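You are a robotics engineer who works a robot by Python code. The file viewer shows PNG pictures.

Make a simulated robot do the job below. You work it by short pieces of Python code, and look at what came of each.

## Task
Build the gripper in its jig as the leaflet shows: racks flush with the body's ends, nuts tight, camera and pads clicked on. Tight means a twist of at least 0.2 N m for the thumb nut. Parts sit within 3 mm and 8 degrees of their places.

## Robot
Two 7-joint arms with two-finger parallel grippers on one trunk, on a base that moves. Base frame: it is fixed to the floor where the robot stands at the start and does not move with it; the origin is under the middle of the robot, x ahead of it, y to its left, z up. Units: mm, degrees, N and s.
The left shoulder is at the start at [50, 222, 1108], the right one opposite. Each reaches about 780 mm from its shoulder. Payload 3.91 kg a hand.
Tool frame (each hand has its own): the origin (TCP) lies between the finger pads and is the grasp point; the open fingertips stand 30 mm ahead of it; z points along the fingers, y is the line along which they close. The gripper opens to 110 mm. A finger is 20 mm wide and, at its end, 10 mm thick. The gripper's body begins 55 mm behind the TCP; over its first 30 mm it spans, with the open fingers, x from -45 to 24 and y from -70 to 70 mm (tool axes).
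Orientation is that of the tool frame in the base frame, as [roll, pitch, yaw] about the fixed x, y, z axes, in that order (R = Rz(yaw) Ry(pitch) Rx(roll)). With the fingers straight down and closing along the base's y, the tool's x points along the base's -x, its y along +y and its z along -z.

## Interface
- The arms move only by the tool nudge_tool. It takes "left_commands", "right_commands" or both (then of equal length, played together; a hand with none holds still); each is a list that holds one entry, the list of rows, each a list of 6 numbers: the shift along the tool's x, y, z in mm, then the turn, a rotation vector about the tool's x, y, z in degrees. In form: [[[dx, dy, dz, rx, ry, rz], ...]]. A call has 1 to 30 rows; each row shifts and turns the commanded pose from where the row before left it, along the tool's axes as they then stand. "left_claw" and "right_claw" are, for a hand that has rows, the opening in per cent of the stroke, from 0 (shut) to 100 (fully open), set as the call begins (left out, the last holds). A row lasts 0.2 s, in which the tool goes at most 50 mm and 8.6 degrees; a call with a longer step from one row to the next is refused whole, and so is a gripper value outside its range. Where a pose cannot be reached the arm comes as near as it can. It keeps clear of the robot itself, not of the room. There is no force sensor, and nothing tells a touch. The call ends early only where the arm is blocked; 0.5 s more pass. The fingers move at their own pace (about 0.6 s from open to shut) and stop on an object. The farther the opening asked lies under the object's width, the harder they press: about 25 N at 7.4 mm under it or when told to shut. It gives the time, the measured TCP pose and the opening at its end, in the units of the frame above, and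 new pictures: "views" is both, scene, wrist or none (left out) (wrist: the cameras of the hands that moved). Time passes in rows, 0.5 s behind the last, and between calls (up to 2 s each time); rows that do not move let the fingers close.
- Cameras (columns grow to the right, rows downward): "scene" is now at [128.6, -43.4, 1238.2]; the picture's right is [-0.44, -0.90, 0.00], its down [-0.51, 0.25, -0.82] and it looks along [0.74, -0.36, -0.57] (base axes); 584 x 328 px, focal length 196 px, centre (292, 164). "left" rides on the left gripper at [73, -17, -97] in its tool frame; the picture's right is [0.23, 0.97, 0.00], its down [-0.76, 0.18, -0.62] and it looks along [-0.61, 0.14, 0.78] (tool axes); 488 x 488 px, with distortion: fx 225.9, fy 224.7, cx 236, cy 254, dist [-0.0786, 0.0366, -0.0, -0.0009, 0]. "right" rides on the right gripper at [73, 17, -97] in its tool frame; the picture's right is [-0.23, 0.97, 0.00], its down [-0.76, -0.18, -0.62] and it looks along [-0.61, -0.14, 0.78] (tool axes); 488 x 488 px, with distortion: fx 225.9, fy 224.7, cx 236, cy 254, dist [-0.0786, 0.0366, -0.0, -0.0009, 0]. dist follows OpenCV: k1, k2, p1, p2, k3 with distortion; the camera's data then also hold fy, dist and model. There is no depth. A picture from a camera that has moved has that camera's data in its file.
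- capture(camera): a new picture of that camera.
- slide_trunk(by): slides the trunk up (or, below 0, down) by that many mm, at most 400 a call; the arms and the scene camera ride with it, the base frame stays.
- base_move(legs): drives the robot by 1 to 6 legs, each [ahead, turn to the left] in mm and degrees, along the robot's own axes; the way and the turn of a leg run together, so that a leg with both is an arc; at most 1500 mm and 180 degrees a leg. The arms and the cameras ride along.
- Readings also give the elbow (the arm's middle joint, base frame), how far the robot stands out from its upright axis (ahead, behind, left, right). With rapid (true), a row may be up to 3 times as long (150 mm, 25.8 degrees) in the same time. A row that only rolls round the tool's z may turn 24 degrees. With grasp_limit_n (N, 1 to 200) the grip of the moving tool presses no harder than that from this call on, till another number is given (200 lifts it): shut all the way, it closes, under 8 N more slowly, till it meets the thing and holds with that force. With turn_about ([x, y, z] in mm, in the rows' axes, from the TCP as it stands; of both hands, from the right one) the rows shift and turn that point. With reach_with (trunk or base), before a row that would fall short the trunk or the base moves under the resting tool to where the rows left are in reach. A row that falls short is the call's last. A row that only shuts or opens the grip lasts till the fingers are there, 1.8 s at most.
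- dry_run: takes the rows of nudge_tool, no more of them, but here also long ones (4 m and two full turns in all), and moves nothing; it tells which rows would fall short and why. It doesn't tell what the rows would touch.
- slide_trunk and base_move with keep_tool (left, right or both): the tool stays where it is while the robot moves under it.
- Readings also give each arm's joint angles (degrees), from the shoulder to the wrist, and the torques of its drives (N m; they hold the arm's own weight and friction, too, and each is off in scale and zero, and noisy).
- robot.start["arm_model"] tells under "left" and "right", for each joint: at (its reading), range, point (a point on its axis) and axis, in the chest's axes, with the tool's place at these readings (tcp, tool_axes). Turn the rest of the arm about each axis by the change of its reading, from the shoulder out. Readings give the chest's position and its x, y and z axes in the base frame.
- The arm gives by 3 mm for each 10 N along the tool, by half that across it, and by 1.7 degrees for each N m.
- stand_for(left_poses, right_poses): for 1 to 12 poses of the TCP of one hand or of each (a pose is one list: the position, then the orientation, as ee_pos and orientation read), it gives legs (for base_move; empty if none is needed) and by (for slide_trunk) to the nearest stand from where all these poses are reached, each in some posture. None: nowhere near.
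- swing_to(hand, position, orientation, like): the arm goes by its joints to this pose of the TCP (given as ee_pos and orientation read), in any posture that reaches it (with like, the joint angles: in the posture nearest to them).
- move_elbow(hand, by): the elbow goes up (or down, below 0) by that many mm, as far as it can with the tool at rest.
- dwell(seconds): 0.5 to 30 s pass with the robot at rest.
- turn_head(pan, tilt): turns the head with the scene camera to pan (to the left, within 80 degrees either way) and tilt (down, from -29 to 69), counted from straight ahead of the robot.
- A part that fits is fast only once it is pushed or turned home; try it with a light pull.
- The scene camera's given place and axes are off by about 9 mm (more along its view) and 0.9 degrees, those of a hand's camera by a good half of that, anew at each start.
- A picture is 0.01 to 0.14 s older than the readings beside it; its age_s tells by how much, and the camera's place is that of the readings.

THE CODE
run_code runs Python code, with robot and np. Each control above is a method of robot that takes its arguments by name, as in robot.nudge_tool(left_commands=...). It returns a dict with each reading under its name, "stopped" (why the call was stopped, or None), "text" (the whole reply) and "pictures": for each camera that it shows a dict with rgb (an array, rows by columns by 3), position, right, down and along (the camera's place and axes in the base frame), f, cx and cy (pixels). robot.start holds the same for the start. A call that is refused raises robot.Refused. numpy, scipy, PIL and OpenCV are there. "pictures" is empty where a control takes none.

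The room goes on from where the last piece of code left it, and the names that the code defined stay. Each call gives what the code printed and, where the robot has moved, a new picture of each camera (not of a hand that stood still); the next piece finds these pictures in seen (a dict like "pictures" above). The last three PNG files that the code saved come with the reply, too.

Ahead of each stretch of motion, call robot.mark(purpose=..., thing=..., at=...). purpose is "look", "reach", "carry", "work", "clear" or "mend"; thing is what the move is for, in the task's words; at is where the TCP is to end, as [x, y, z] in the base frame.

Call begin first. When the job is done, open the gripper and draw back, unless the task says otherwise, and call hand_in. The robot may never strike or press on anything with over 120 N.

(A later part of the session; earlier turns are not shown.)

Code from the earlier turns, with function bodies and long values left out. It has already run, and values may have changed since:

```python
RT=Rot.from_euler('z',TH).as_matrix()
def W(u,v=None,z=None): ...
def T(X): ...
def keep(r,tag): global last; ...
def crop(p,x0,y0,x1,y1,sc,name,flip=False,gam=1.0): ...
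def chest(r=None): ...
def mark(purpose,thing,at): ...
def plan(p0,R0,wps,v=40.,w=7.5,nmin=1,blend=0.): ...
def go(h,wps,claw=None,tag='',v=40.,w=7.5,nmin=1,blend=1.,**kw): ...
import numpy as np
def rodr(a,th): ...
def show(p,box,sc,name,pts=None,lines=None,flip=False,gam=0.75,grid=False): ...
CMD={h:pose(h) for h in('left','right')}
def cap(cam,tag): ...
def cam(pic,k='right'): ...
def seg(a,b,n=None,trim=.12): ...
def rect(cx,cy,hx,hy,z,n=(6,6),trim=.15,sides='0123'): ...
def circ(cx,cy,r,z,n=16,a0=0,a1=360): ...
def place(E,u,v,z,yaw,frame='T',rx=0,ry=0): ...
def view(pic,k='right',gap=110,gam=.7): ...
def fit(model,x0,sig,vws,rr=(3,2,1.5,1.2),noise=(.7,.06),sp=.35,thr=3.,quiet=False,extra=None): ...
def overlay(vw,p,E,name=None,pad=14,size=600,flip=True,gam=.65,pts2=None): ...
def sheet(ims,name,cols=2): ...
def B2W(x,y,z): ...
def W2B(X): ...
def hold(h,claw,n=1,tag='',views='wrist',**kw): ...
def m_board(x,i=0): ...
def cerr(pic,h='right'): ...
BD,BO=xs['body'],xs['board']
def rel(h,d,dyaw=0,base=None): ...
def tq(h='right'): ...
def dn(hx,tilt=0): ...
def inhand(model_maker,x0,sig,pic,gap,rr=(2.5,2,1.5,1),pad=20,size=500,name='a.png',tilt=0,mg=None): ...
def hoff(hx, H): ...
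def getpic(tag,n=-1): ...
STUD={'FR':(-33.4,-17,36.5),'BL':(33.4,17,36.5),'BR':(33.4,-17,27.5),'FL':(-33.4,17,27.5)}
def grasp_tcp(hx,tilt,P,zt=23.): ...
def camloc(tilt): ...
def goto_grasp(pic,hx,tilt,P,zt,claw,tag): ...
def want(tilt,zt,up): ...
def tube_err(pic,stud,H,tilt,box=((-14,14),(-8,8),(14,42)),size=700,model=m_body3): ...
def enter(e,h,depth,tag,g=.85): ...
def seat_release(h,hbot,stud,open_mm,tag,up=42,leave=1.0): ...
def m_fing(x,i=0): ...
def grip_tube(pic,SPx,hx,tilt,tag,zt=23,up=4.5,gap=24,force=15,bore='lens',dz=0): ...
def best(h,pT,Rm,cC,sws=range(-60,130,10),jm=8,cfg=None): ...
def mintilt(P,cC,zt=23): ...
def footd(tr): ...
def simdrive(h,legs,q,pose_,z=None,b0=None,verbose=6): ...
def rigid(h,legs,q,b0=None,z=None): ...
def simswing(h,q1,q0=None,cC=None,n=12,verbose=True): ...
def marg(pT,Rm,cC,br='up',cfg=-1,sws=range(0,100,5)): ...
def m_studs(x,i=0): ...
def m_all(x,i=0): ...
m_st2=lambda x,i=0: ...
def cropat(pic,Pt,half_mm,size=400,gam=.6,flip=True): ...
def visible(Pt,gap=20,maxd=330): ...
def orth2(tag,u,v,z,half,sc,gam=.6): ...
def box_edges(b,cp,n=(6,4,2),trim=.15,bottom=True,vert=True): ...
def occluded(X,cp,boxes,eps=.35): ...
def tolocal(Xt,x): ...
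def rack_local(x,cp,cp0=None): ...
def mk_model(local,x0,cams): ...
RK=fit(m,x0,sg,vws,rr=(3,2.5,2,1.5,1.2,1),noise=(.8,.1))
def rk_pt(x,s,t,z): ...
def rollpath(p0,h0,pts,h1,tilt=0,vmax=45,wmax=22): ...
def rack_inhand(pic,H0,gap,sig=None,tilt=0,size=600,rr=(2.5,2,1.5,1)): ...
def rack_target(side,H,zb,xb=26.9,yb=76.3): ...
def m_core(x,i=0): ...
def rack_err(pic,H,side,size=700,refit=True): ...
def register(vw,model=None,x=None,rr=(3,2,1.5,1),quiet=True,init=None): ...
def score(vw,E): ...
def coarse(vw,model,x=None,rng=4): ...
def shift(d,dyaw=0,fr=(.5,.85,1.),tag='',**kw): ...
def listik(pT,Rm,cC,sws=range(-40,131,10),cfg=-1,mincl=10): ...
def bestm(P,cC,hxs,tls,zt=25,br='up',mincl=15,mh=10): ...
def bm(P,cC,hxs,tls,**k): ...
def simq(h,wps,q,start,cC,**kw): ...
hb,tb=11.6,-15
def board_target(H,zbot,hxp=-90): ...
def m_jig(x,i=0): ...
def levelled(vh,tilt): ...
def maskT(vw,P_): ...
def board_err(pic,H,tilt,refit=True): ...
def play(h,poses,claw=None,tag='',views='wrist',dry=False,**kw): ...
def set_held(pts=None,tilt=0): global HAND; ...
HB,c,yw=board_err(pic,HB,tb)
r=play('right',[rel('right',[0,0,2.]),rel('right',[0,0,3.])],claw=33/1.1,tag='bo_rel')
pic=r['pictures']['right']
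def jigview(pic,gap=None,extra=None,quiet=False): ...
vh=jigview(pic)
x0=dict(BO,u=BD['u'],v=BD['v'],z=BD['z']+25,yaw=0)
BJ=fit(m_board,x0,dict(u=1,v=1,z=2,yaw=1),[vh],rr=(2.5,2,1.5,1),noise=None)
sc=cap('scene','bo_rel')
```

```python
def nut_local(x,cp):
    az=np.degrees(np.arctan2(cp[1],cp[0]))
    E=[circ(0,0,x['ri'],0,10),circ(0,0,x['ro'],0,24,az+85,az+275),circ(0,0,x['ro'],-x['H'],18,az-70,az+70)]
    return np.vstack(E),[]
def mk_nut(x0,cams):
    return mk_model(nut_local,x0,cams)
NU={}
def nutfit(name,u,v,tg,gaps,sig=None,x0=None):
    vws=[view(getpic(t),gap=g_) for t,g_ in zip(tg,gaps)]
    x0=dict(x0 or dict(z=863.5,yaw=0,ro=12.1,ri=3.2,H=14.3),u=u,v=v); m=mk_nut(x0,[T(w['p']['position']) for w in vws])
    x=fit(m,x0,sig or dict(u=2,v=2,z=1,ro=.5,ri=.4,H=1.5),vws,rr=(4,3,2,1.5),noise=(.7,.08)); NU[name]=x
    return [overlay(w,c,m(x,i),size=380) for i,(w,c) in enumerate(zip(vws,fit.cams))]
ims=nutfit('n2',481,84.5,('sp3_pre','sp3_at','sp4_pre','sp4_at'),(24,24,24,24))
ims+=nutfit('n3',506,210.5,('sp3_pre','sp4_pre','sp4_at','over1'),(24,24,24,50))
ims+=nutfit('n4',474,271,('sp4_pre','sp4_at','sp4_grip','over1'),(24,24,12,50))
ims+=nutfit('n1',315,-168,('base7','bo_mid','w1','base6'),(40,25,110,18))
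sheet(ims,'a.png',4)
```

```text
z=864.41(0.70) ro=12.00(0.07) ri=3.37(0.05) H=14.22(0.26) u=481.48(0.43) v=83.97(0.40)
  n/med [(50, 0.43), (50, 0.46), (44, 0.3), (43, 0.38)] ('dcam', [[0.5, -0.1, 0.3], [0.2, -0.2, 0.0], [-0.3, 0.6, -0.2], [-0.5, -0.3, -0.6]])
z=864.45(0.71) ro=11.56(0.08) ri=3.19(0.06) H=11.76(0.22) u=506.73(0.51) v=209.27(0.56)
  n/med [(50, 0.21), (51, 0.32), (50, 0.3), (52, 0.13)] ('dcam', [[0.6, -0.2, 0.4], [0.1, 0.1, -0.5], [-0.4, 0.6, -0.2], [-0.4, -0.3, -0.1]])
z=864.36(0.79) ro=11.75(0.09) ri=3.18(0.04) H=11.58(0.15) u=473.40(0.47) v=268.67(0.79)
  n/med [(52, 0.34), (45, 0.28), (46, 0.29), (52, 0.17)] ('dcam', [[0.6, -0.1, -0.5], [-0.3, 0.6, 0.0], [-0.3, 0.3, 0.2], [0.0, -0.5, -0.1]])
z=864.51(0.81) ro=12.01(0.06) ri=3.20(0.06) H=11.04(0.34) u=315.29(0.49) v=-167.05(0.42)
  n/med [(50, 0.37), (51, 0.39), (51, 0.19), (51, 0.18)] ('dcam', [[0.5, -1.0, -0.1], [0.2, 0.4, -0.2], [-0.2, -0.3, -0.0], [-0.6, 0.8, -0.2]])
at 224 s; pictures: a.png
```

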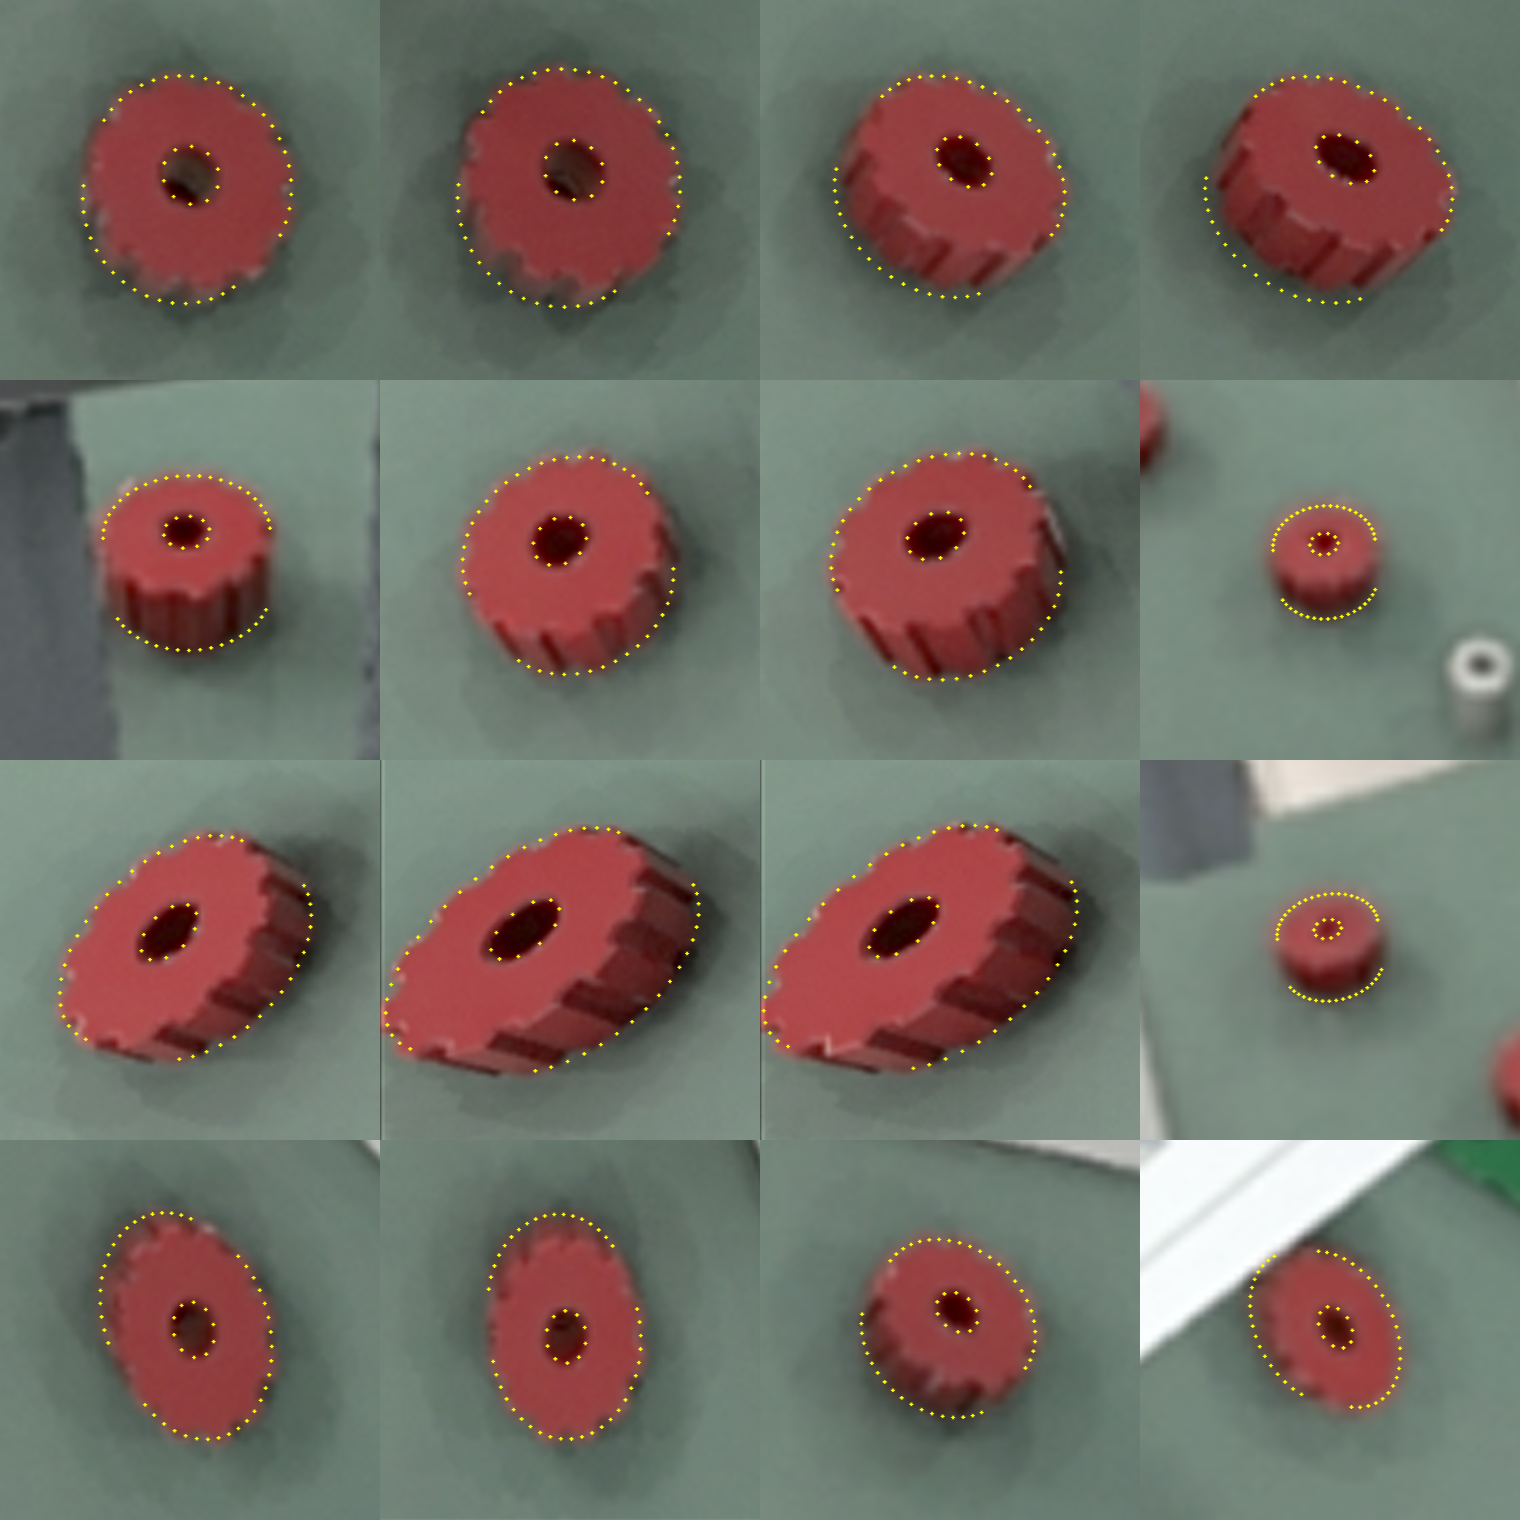

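```python
NUT=dict(u=0,v=0,z=864.3,yaw=0,ro=11.9,ri=3.22,H=11.6); NH=15.0
q0=np.array(last['right_joint angles']); cC=chest(); N1=NU['n1']
def trip1(hn,tn,hp,verbose=0):
    gn=grasp_tcp(hn,tn,[N1['u'],N1['v'],857.3],30); ax=dn(hn,tn)[:,2]@RT
    wp=[rel('right',[0,0,55]),(W(165,-130,985),dn(hn-5,-5)),(W(225,-195,950),dn(hn,-2)),(W(290,-200,935),dn(hn,tn*.55)),(W(*(gn-ax*32)),dn(hn,tn)),(W(*gn),dn(hn,tn))]
    qa,sa=simq('right',wp,q0,CMD['right'],cC,v=15,w=4)
    gp=grasp_tcp(hp,tn,T(B2W(-33.4,-17,36.5+8)),30)
    wpb=[(W(*(gn-ax*32)),dn(hn,tn)),(W(290,-200,935),dn(hn,tn*.55)),(W(225,-195,950),dn(hn,-2)),(W(150,-130,985),dn(hn,0)),(W(gp[0],gp[1],990),dn(hp,tn)),(W(*gp),dn(hp,tn))]
    qb,sb=simq('right',wpb,qa,wp[-1],cC,v=15,w=4)
    print(hn,tn,hp,list(sa.values()),qa.round().astype(int).tolist(),list(sb.values()),qb.round().astype(int).tolist()); return wp,wpb,qb
for hn in (-90,-60,-40,-20):
    for tn in (12,16,20): trip1(hn,tn,hn+30)
```

```text
-90 12 -60 [19, 19, np.float64(0.0), 16, 18, 141, 21, 23] [40, 123, -115, 131, 24, -25, 112] [21, 19, np.float64(0.0), 12, 13, 141, 11, 41] [-16, 116, -27, 106, 98, -34, 45]
-90 16 -60 [29, 23, np.float64(0.0), 16, 18, 142, 21, 24] [46, 125, -121, 133, 14, -30, 117] [31, 23, np.float64(0.0), 11, 12, 142, 12, 35] [-18, 121, -30, 110, 91, -25, 54]
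-90 20 -60 [39, 24, np.float64(0.0), 16, 19, 142, 18, 25] [52, 126, -127, 134, 6, -34, 122] [41, 24, np.float64(0.0), 10, 11, 143, 14, 30] [-20, 124, -32, 113, 76, -19, 70]
-60 12 -30 [17, 3, np.float64(0.0), 15, 14, 140, 20, 24] [45, 127, -120, 128, 31, -16, 72] [18, 3, np.float64(0.0), 15, 14, 140, 11, 52] [0, 108, -36, 103, 103, -40, 4]
-60 16 -30 [27, 7, np.float64(0.0), 12, 15, 141, 20, 28] [53, 130, -126, 128, 23, -17, 74] [28, 7, np.float64(0.0), 12, 15, 141, 12, 48] [1, 111, -41, 105, 103, -32, 3]
-60 20 -30 [36, 9, np.float64(0.0), 9, 16, 141, 20, 31] [60, 134, -131, 129, 16, -17, 75] [38, 9, np.float64(0.0), 9, 11, 141, 14, 45] [2, 113, -45, 107, 104, -25, 2]
-40 12 -10 [13, -3, np.float64(0.0), 15, 6, 140, 16, 21] [41, 126, -118, 125, 42, -8, 42] [13, -4, np.float64(0.0), 15, 6, 140, 8, 58] [10, 104, -41, 99, 106, -46, -23]
-40 16 -10 [22, -1, np.float64(0.0), 14, 4, 140, 16, 24] [49, 129, -124, 125, 36, -7, 43] [22, -1, np.float64(0.0), 14, 4, 140, 9, 55] [13, 106, -47, 100, 110, -40, -27]
-40 20 -10 [31, 3, np.float64(0.0), 11, 2, 140, 17, 26] [55, 132, -129, 124, 32, -5, 43] [31, 3, np.float64(0.0), 11, 2, 140, 10, 54] [17, 107, -53, 101, 115, -35, -32]
-20 12 10 [4, -3, np.float64(0.0), 16, 2, 140, 14, 11] [27, 122, -110, 122, 58, 2, 12] [4, -3, np.float64(0.0), 16, 2, 140, 6, 64] [17, 100, -45, 95, 108, -54, -47]
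-20 16 10 [13, -4, np.float64(0.0), 16, 0, 140, 14, 11] [32, 123, -116, 120, 55, 7, 12] [13, -3, np.float64(0.0), 16, 0, 140, 7, 62] [21, 101, -50, 95, 114, -50, -53]
-20 20 10 [19, -2, np.float64(0.0), 15, 2, 140, 14, 11] [36, 123, -121, 119, 53, 11, 11] [19, -3, np.float64(0.0), 15, 2, 140, 8, 60] [25, 102, -56, 94, 120, -47, -59]
at 224 s; pictures: none, as the robot has not moved
```

```python
hn,tn=-90,16
wp,wpb,qb=trip1(hn,tn,27)
Pn=T(B2W(-33.4,-17,36.5+8))
cone=[(W(*grasp_tcp(a,tn,Pn,30)),dn(a,tn)) for a in np.arange(27,-200,-10)]
print(simq('right',cone[1:],qb,cone[0],cC))
t_=go('right',wp[:-1],v=32,blend=.6,dry=True)
if 'every row' in t_:
    mark('reach','thumb nut',wp[-1][0])
    r=go('right',wp[:-1],v=32,blend=.6,tag='n1_pre',claw=33/1.1); pic=r['pictures']['right']; cerr(pic)
    def nut_fit(pic,x0,gap,sig=None,vw=None,rr=(3,2,1.5,1)):
        v_=vw or view(pic,gap=gap); m=mk_nut(x0,[T(v_['p']['position'])]); x=fit(m,x0,sig or dict(u=2,v=2,z=.4),[v_],rr=rr,noise=None); nut_fit.img=overlay(v_,v_['p'],m(x),'a.png',pad=22,size=450); return x
    N1=nut_fit(pic,dict(NUT,u=N1['u'],v=N1['v']),33)
```

```text
-90 16 27 [29, 23, np.float64(0.0), 16, 18, 142, 21, 24] [46, 125, -121, 133, 14, -30, 117] [31, 23, np.float64(0.0), 11, 12, 142, 12, 66] [21, 98, -47, 90, 115, -58, -71]
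(array([  23.5,   68.9,  -21.2,   85.2,   66.6, -107.5,  165.8]), {'arm': 30, 'hand': 77, 'err': np.float64(0.0), 'jm': 6, 'j6': 37, 'j4': 110, 'dq': 8, 'sw': 106})
every row is in reach
right t=227.3 T=[ 316.3 -184.1  915.5] err=[ 1.  -0.  -1.4] rot=[-0.1  0.1 -0.3] gap=33.1 elbow=[ 431.7 -272.  1360.9] q=[43, 132, -117, 138, 19, -28, 112] stop=None
  true-cmd [1.82, 1.35, -1.11] [-0.08, 0.17, -0.23]
u=316.74(0.09) v=-166.83(0.30) z=863.87(0.32)
  n/med [(51, 0.26)]
at 227 s; pictures: scene, right, a.png
```

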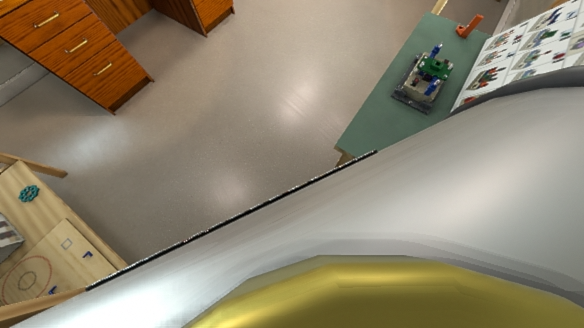

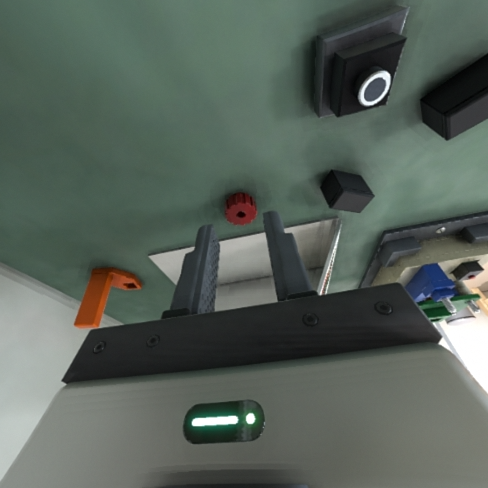

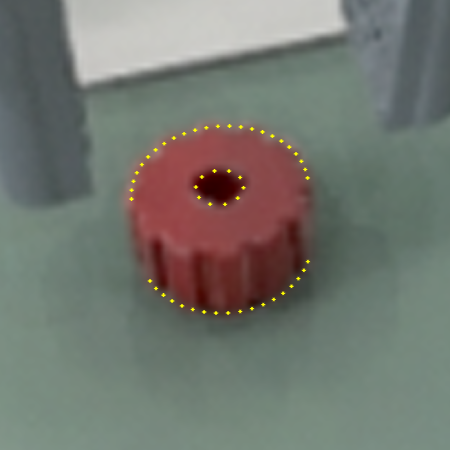

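```python
def nut_inhand(pic,H0,gap,tilt,sig=None,size=450,rr=(2.5,2,1.5,1)):
    return inhand(mk_nut(H0,[camloc(tilt)]),H0,sig or dict(u=1.5,v=1.5,z=.5),pic,gap,tilt=tilt,size=size,rr=rr)
def grip_nut(pic,N,hx,tilt,tag,depth=7.3,gap=33,force=25):
    zt=30-depth/2/np.cos(np.radians(tilt))
    pic=goto_grasp(pic,hx,tilt,[N['u'],N['v'],N['z']-depth/2],zt,gap,tag+'_at'); cerr(pic)
    H0=dict(NUT,**want(tilt,zt,depth/2)); H_=nut_inhand(pic,H0,gap,tilt); im1=inhand.img; print('want',round(H0['u'],1),round(H0['z'],1))
    if not(abs(H_['u']-H0['u'])<3.5 and abs(H_['v'])<3.5): print('OFF'); return None
    r=hold('right',0,tag=tag+'_grip',grasp_limit_n=force); pic=r['pictures']['right']
    H=nut_inhand(pic,dict(H_,v=.3),last['right_finger_gap'],tilt,dict(u=1,v=.5,z=.3)); sheet([im1,inhand.img],'b.png',2); return H
HN=grip_nut(pic,N1,hn,tn,'n1')
```

```text
d [ -0.4   8.7 -30.4]
right t=228.4 T=[ 316.9 -174.5  886.8] err=[2.  0.9 0.3] rot=[-0.1  0.  -0.2] gap=33.1 elbow=[ 436.2 -251.8 1330.7] q=[48, 126, -122, 133, 17, -30, 114] stop=None
  true-cmd [2.42, 1.78, -1.1] [-0.08, 0.02, -0.13]
u=-5.95(0.34) v=-0.63(0.08) z=-21.47(0.30)
  n/med [(51, 0.32)] 
want -7.2 -21.5
right t=228.9 T=[ 316.8 -174.6  886.8] err=[1.9 0.8 0.3] rot=[-0.1  0.  -0.2] gap=24.0 elbow=[ 436.2 -251.8 1330.7] q=[48, 126, -122, 133, 17, -30, 114] stop=None
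u=-6.55(0.28) v=0.29(0.11) z=-21.34(0.25)
  n/med [(39, 0.45)]
at 229 s; pictures: scene, right, a.png, b.png
```

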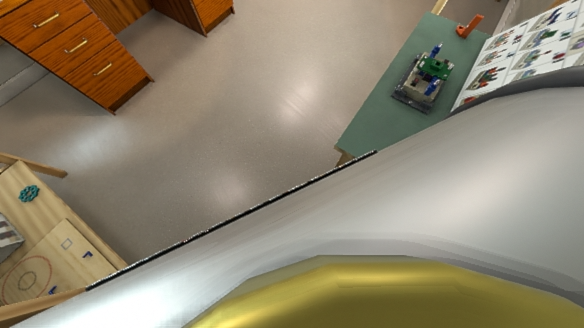

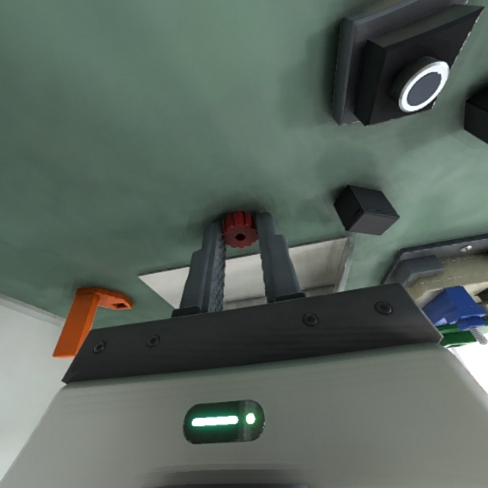

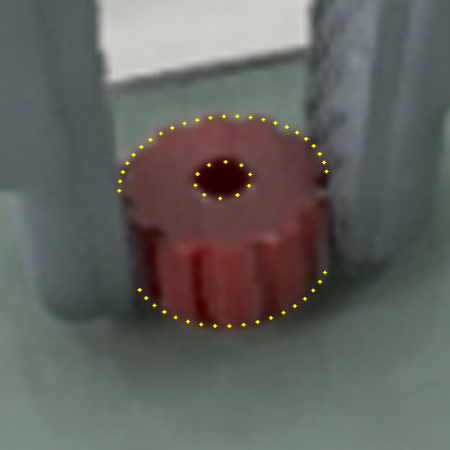

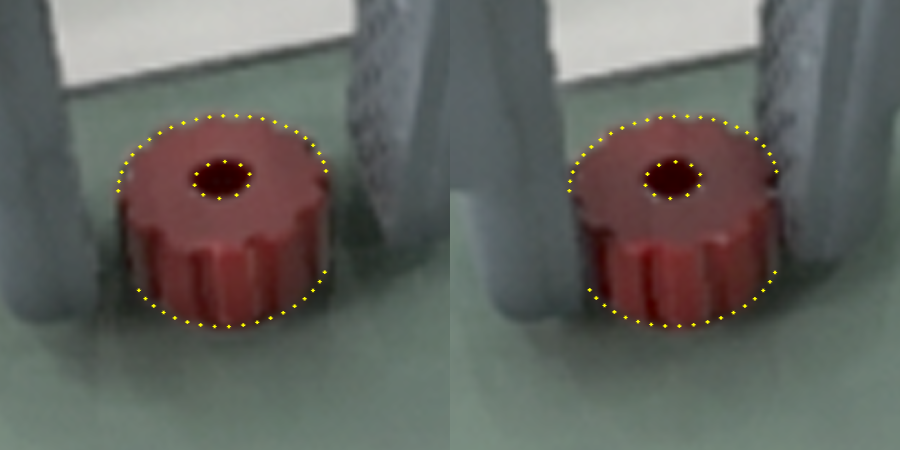

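```python
hp=27
def nut_target(Pst,hx,H,gapz): return np.array(Pst)+[0,0,NH+gapz]-hoff(hx,H)
SFR=T(B2W(*STUD['FR'])); tgt=nut_target(SFR,hp,HN,5)
p0=T(CMD['right'][0]); ax=dn(hn,tn)[:,2]@RT
wpb=[(W(*(p0-ax*32)),dn(hn,tn)),(W(290,-199,933),dn(hn,tn*.55)),(W(225,-193,948),dn(hn,-2)),(W(150,-130,985),dn(hn+15,0)),(W(tgt[0]+10,tgt[1]-35,995),dn(-15,10)),(W(tgt[0],tgt[1],985),dn(hp,tn)),(W(*tgt),dn(hp,tn))]
q,s_=simq('right',wpb,np.array(last['right_joint angles']),CMD['right'],chest(),v=15,w=4); print(s_,q.round())
t_=go('right',wpb,v=34,w=8.2,blend=.6,dry=True); print(len(plan(*CMD['right'],wpb,34,8.2,1,.6)))
```

```text
{'arm': 31, 'hand': 21, 'err': np.float64(0.0), 'jm': 15, 'j6': 19, 'j4': 142, 'dq': 12, 'sw': 65} [ 20.  99. -46.  91. 116. -58. -71.]
every row is in reach
22
at 229 s; pictures: scene
```

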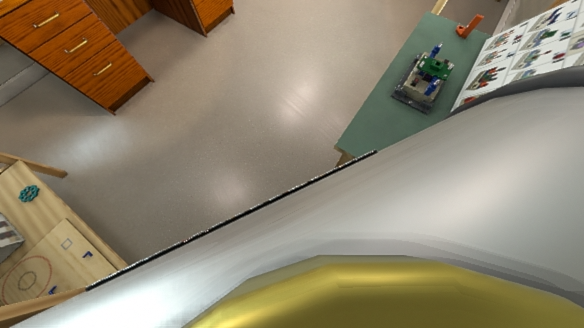

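```python
mark('carry','thumb nut',W(tgt[0],tgt[1],tgt[2]-10))
r=go('right',wpb,v=34,w=8.2,blend=.6,tag='n1_hover'); pic=r['pictures']['right']; cerr(pic)
show(cam(pic),(120,60,360,300),4,'a.png',flip=True,gam=.7)
```

```text
right t=233.7 T=[ 98.3  -1.5 961.1] err=[ 0.4  3.7 -0.4] rot=[ 0.   0.1 -0.1] gap=24.0 elbow=[ 347.  -149.1 1264. ] q=[22, 98, -48, 90, 115, -58, -71] stop=None
  true-cmd [1.01, 3.63, -2.11] [0.03, 0.14, -0.16]
at 234 s; pictures: scene, right, a.png
```

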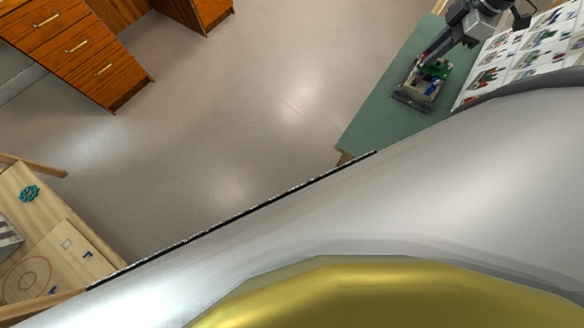

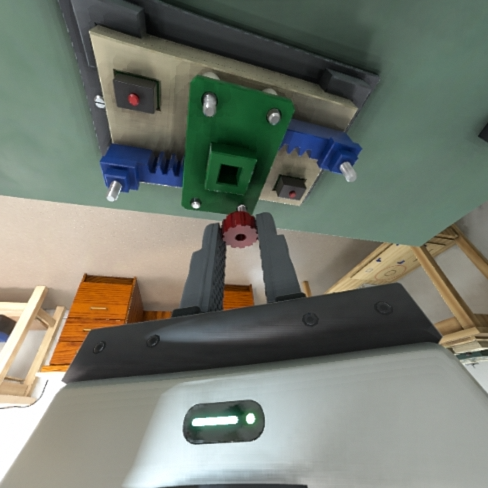

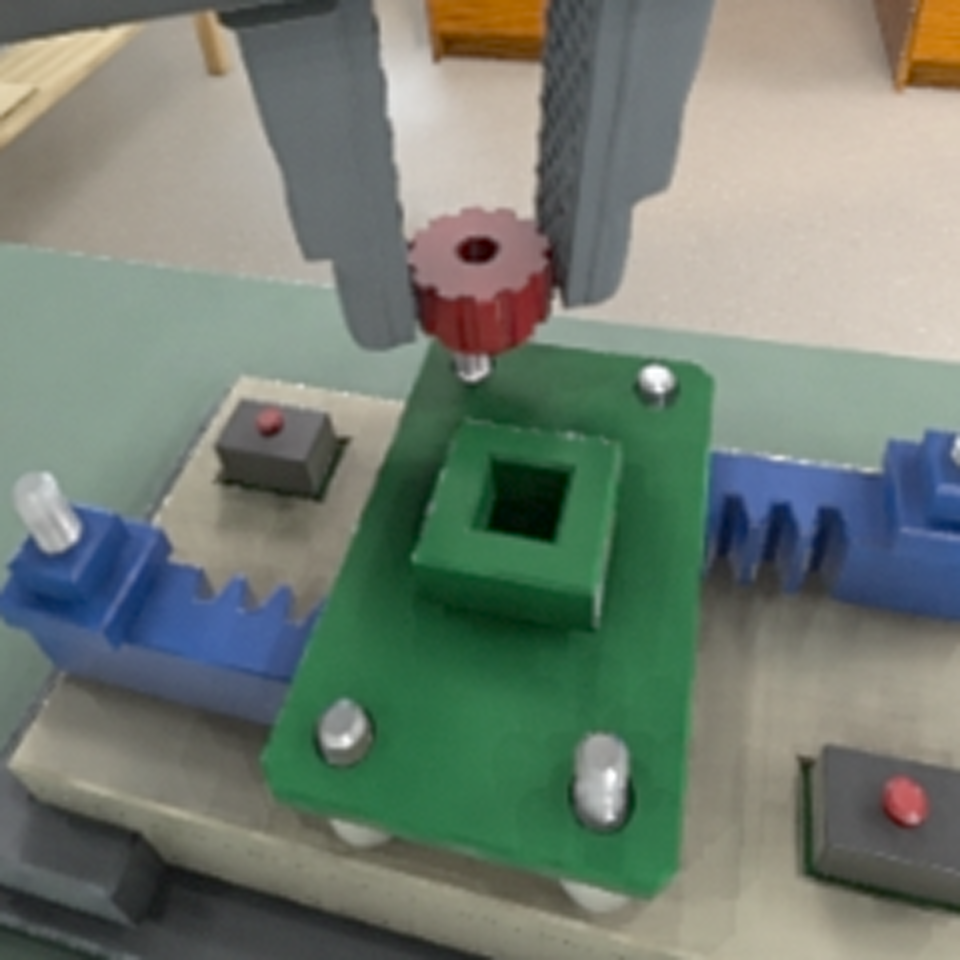

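```python
def rz(a): return rodr(np.array([0,0,1.]),np.radians(a))
def xf(E,o,yaw): M=rz(yaw); return np.c_[E[:,:3]@M.T+o,E[:,3:]@M.T]
def stud_edges(a,b,z0,z1,cp,r=2.9):
    az=np.arctan2(cp[1]-b,cp[0]-a); E=[circ(a,b,r-.6,z1,3,np.degrees(az)+130,np.degrees(az)+230)]
    if z1-z0>6:
        for s_ in(-1,1):
            p=[a+r*np.cos(az+s_*np.pi/2),b+r*np.sin(az+s_*np.pi/2)]; E.append(seg(p+[z0+1],p+[z1-2],3))
    return np.vstack(E)
ASM=dict(BD,bz=25.5,bx=0,by=0,byaw=0,bt=4.3,bh=10.9,bo=13.1,so=6.15,bl=41.4,bw=26.16,rb=-76.,rf=76.,rxb=26.7,rxf=-26.6,rz=1.2,lz=36.5,shz=28.5,swz=11.1)
EXTRA=[]   # (edges, boxes) makers of later parts
def asm_local(x,cp):
    hw,hl=x['hw'],x['hl']; E=[]; B_=[(-hw,hw,-hl,hl,-20,-.5)]
    for side,(ax_,lim) in zip('0123',((0,hw),(1,hl),(0,-hw),(1,-hl))):
        if cp[ax_]*np.sign(lim)<abs(lim)+8: E.append(rect(0,0,hw,hl,0,(10,18),.06,side))
    for a in(-1,1):
        b=(a*21.7-6.28,a*21.7+6.28,a*56.3-9.74,a*56.3+9.74,0,x['swz']); E.append(box_edges(b,cp,(4,5,1),bottom=False,vert=False)); B_.append(b)
    o=[x['bx'],x['by'],0]; z=x['bz']; bb=(-x['bo'],x['bo'],-x['bo'],x['bo'],z,z+x['bh'])
    Eb=[rect(0,0,x['bl'],x['bw'],z,(10,6),.12),box_edges(bb,cp,(5,5,2),bottom=False),rect(0,0,x['so'],x['so'],z+x['bh'],(3,3),.25)]
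    for (a,b,h) in STUD.values():
        az=np.degrees(np.arctan2(cp[1]-b,cp[0]-a)); Eb.append(circ(a,b,3.3,z,5,az-80,az+80))
    E.append(xf(np.vstack(Eb),o,x['byaw'])); B_+=[(-x['bl'],x['bl'],-x['bw'],x['bw'],z-x['bt'],z),bb]
    for (a,b,h) in STUD.values():
        E.append(stud_edges(a,b,z if h>30 else x['shz']-3,x['lz'] if h>30 else x['shz'],cp))
    for yaw,o in((90,[x['rxb'],x['rb'],x['rz']]),(-90,[x['rxf'],x['rf'],x['rz']])):
        cl=rz(-yaw)@(cp-o); Er,Br=rack_local(RK,cl); E.append(xf(Er,o,yaw))
        for b in Br:
            c=np.array([[b[0],b[2],b[4]],[b[1],b[3],b[5]]])@rz(yaw).T+o; B_.append((c[:,0].min(),c[:,0].max(),c[:,1].min(),c[:,1].max(),c[0,2],c[1,2]))
    for f in EXTRA:
        e_,b_=f(x,cp); B_+=b_
        if e_ is not None: E.append(e_)
    return np.vstack(E),B_
def nutmask(v0,H,tilt):
    tp,Rl=levelled(v0,tilt); return maskT(v0,[tp+Rl@[H['u']+12.8*np.cos(a),H['v']+12.8*np.sin(a),H['z']+c] for a in np.arange(12)*np.pi/6 for c in(0,-12)])
va=nutmask(view(pic,gap=24),HN,tn); vb=view(getpic('bo_rel'),gap=33); vc=view(getpic('bo_in2'),gap=25)
vws=[va,vb,vc]; m=mk_model(asm_local,ASM,[T(w['p']['position']) for w in vws])
vws=[register(w,(lambda i:lambda x,_=0:m(dict(ASM,**{k:x[k] for k in('u','v','z','yaw')}),i))(i),init=coarse(w,lambda x:m(dict(ASM,u=x['u'],v=x['v']),i)),quiet=False) for i,w in enumerate(vws)]
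A2=fit(m,ASM,dict(bz=1.5,bx=.4,by=.4,byaw=.5,bh=.5,bo=.3,so=.3,bl=.4,bw=.4,rb=1.5,rf=1.5,rxb=.6,rxf=.6,rz=1,lz=1.5,shz=1.5,swz=.7),vws,rr=(2.5,2,1.5,1),noise=(.6,.1))
sheet([overlay(w,c,m(A2,i),size=800) for i,(w,c) in enumerate(zip(vws[:2],fit.cams))],'a.png')
```

```text
u=125.37(0.04) v=9.08(0.03) z=883.65(0.07) yaw=-0.19(0.03)
  n/med [(271, 0.4)] 
u=126.47(0.04) v=9.76(0.03) z=883.97(0.11) yaw=-0.08(0.04)
  n/med [(205, 0.31)] 
u=124.84(0.05) v=9.62(0.03) z=883.96(0.12) yaw=-0.09(0.05)
  n/med [(169, 0.3)] 
bz=24.89(0.16) bx=-0.26(0.05) by=0.25(0.05) byaw=0.12(0.08) bh=10.73(0.13) bo=13.26(0.04) so=6.35(0.05) bl=41.38(0.06) bw=26.62(0.05) rb=-76.74(0.06) rf=75.92(0.07) rxb=26.68(0.05) rxf=-26.85(0.10) rz=1.34(0.15) lz=38.24(0.31) shz=29.19(0.21) swz=11.22(0.15)
  n/med [(283, 0.29), (210, 0.31), (175, 0.29)] ('dcam', [[0.0, 0.1, 0.4], [-0.2, -0.7, 1.0], [0.1, -0.4, 1.2]])
at 234 s; pictures: a.png
```

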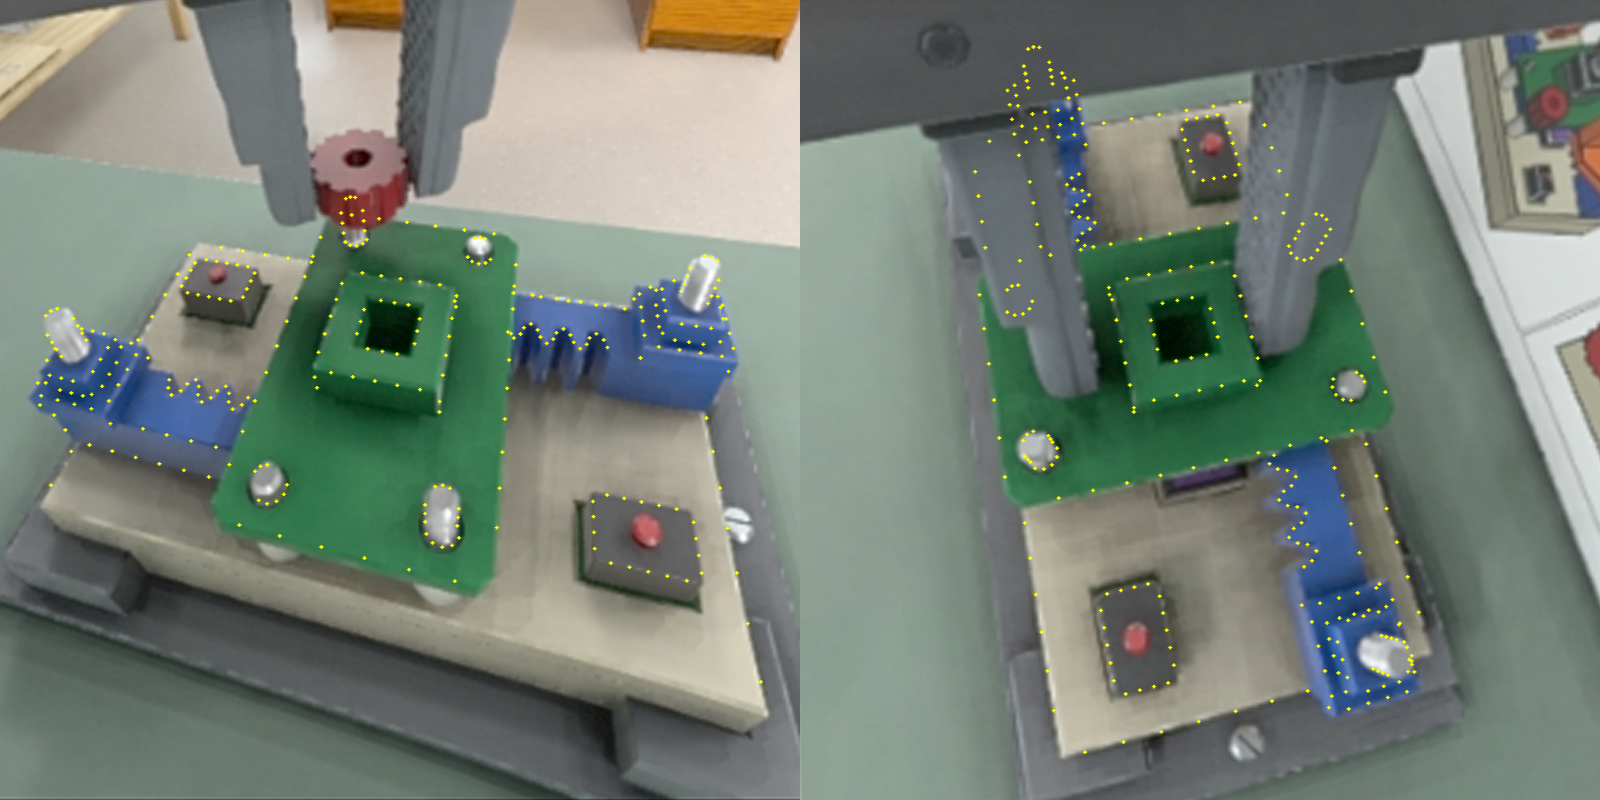

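```python
ASM=dict(A2)
def reg_asm(v0,quiet=False,rng=4):
    m=mk_model(asm_local,ASM,[T(v0['p']['position'])]); E0=m(ASM); o=W(ASM['u'],ASM['v'],ASM['z']); El=np.c_[(E0[:,:3]-o)@RT,E0[:,3:]@RT]
    mm=lambda x,i=0:place(El,x['u'],x['v'],x['z'],x['yaw']-ASM['yaw'])
    vh=register(v0,mm,quiet=quiet,init=coarse(v0,mm,rng=rng)); reg_asm.E=E0; return vh
def nut_err(pic,Pb,H,tilt,refit=True):
    """Pb: stud top in the body frame"""
    gap=last['right_finger_gap']
    if refit: H=nut_inhand(pic,H,gap,tilt,dict(u=.5,v=.4,z=.4),rr=(1.5,1.2,1))
    vh=reg_asm(nutmask(view(pic,gap=gap),H,tilt)); tp,Rl=levelled(vh,tilt)
    bot=W2B(W(tp+Rl@[H['u'],H['v'],H['z']-NH])); e=(np.array(Pb)-bot)[:2]; h=bot[2]-Pb[2]
    print('err',e.round(2).tolist(),'h',round(h,2),'lean',np.degrees(Rl[:2,2]).round(2).tolist(),'tcp-cmd',(tp-T(CMD['right'][0])).round(2).tolist())
    sheet([inhand.img,overlay(vh,vh['p'],reg_asm.E,None,size=450)],'a.png'); nut_err.vh=vh
    return H,e,h
PFR=[-33.45,-17,ASM['lz']]; PBL=[33.4,17.05,ASM['lz']]
HN,e_,h_=nut_err(pic,PFR,HN,tn)
```

```text
u=-6.82(0.28) v=0.23(0.10) z=-21.23(0.25)
  n/med [(40, 0.27)] 
u=125.16(0.04) v=9.07(0.02) z=883.26(0.06) yaw=-0.22(0.03)
  n/med [(283, 0.27)] 
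err [-0.95, -3.37] h 1.66 lean [0.14, -0.03] tcp-cmd [1.2, 3.52, -1.73]
at 234 s; pictures: a.png
```

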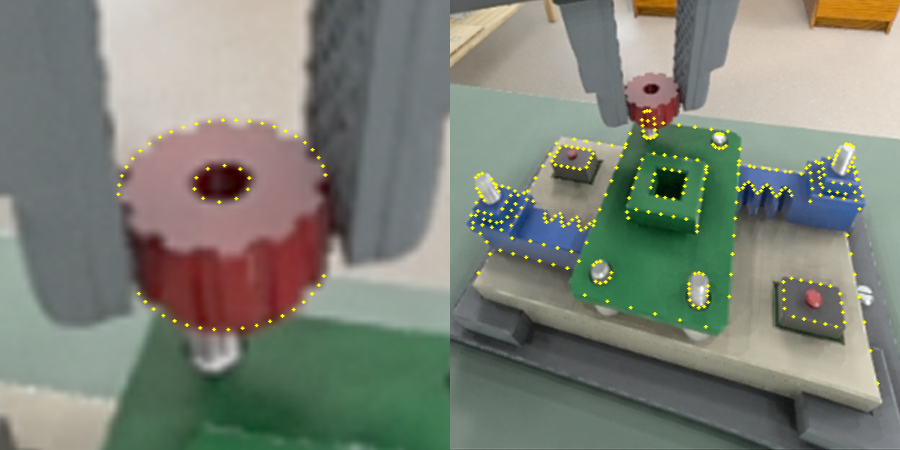

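```python
pic=shift([e_[0]*.85,e_[1]*.85,0],0,tag='n1_s1')
HN,e_,h_=nut_err(pic,PFR,HN,tn,refit=False)
```

```text
right t=234.6 T=[ 98.8  -6.9 958.6] err=[ 1.8  1.2 -2.9] rot=[ 0.2  0.1 -0.2] gap=24.0 elbow=[ 343.6 -149.1 1265.5] q=[22, 99, -48, 91, 115, -57, -71] stop=None
u=125.51(0.04) v=9.05(0.02) z=882.31(0.06) yaw=-0.17(0.03)
  n/med [(289, 0.27)] 
err [-0.18, 0.06] h 1.9 lean [0.02, -0.02] tcp-cmd [1.16, 2.96, -1.47]
at 235 s; pictures: scene, right, a.png
```

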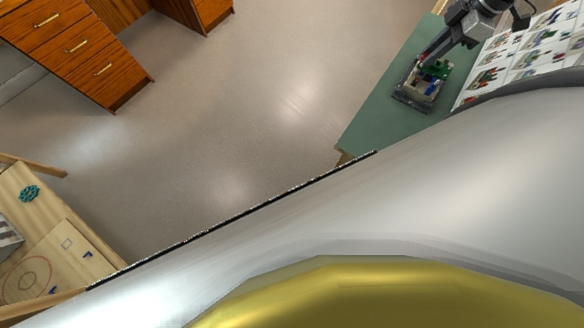

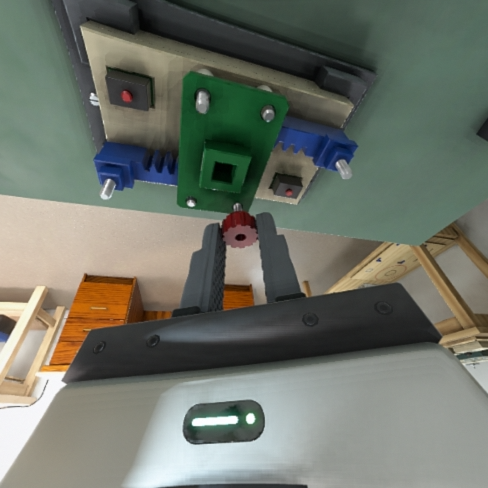

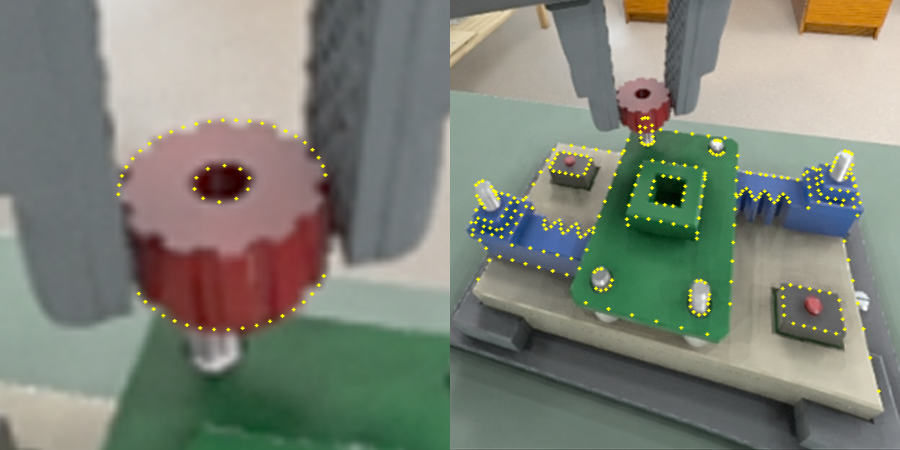

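```python
pic=shift([-.1,0,-5.8],0,fr=(.3,.55,.8,1.),tag='n1_in1')
H_,e_,h_=nut_err(pic,PFR,HN,tn)
```

```text
right t=235.7 T=[ 97.8  -6.4 954.4] err=[ 0.9  1.7 -1.3] rot=[ 0.   0.1 -0.2] gap=24.0 elbow=[ 344.2 -151.9 1265.2] q=[22, 98, -49, 91, 115, -57, -71] stop=None
u=-6.92(0.29) v=0.27(0.10) z=-21.27(0.25)
  n/med [(36, 0.21)] 
u=125.19(0.03) v=8.80(0.02) z=883.00(0.05) yaw=-0.18(0.03)
  n/med [(278, 0.26)] 
err [-0.41, 0.53] h -3.34 lean [0.16, 0.03] tcp-cmd [1.69, 2.53, -0.89]
at 236 s; pictures: scene, right, a.png
```

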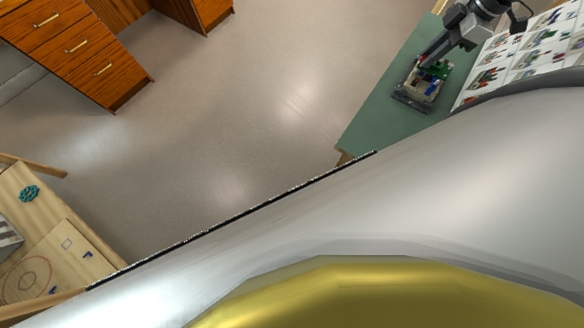

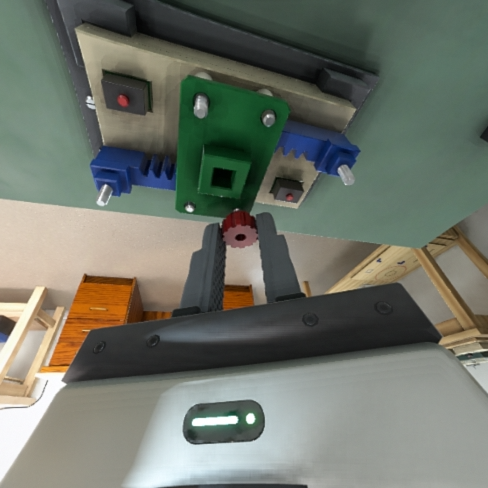

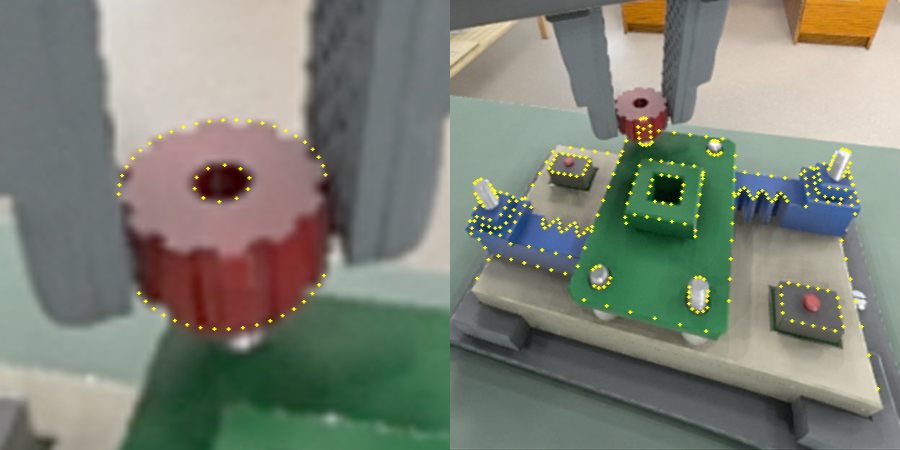

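```python
pic=shift([-.3,.3,-3.2],0,fr=(.5,1.),tag='n1_in2')
H_,e_,h_=nut_err(pic,PFR,HN,tn)
```

```text
right t=236.4 T=[ 98.4  -7.3 951. ] err=[ 1.8  0.4 -1.5] rot=[ 0.   0.1 -0.2] gap=24.0 elbow=[ 344.3 -151.2 1259.9] q=[22, 98, -49, 91, 115, -56, -71] stop=None
u=-6.40(0.29) v=0.16(0.11) z=-21.01(0.26)
  n/med [(37, 0.4)] 
u=126.14(0.03) v=9.14(0.02) z=882.81(0.05) yaw=-0.21(0.03)
  n/med [(270, 0.25)] 
err [-0.39, 0.08] h -7.08 lean [0.16, -0.13] tcp-cmd [1.46, 2.43, -1.69]
at 236 s; pictures: scene, right, a.png
```

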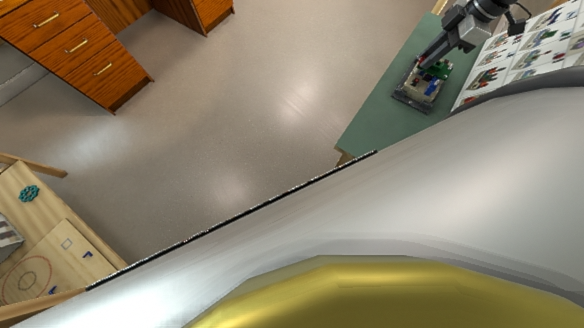

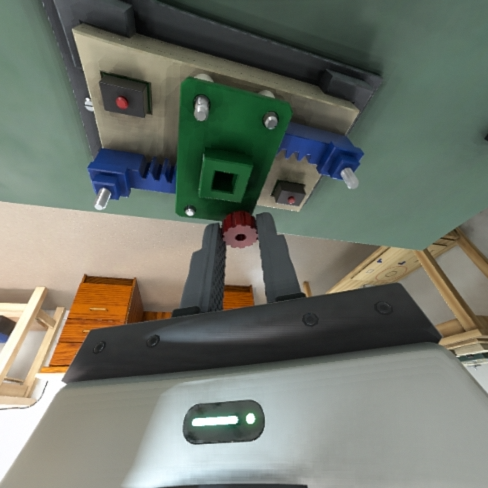

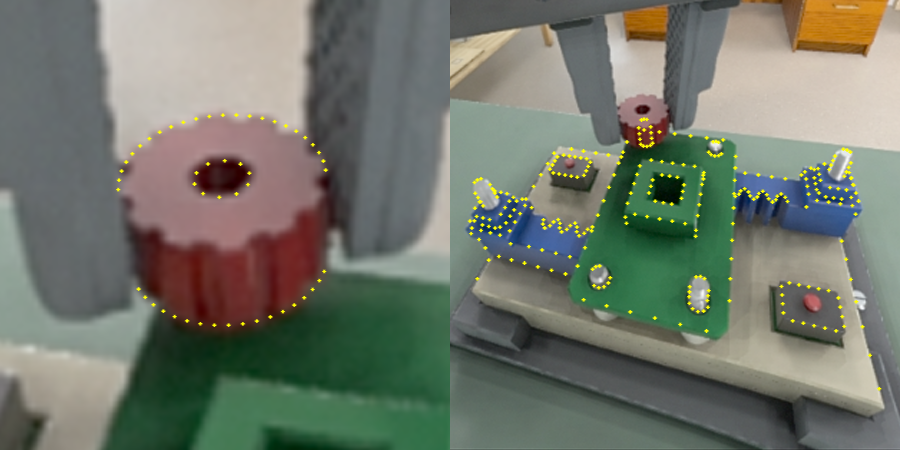

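```python
pic=shift([-.2,0,-5.5],0,fr=(.4,.75,1.),tag='n1_in3'); tq()
H_,e_,h_=nut_err(pic,PFR,HN,tn)
```

```text
right t=237.2 T=[ 98.2  -7.3 950.7] err=[1.8 0.5 3.7] rot=[ 0.   0.1 -0.2] gap=23.6 elbow=[ 346.5 -147.8 1259. ] q=[22, 98, -49, 90, 115, -57, -71] stop=None
  torques [2.84, 13.35, 2.59, -0.99, -0.41, 0.04, -0.03]
u=-6.52(0.29) v=0.18(0.11) z=-21.10(0.26)
  n/med [(38, 0.41)] 
u=125.97(0.04) v=9.16(0.02) z=882.68(0.05) yaw=-0.23(0.03)
  n/med [(266, 0.27)] 
err [-0.23, 0.16] h -7.33 lean [0.23, -0.13] tcp-cmd [1.66, 2.39, 3.65]
at 237 s; pictures: scene, a.png
```

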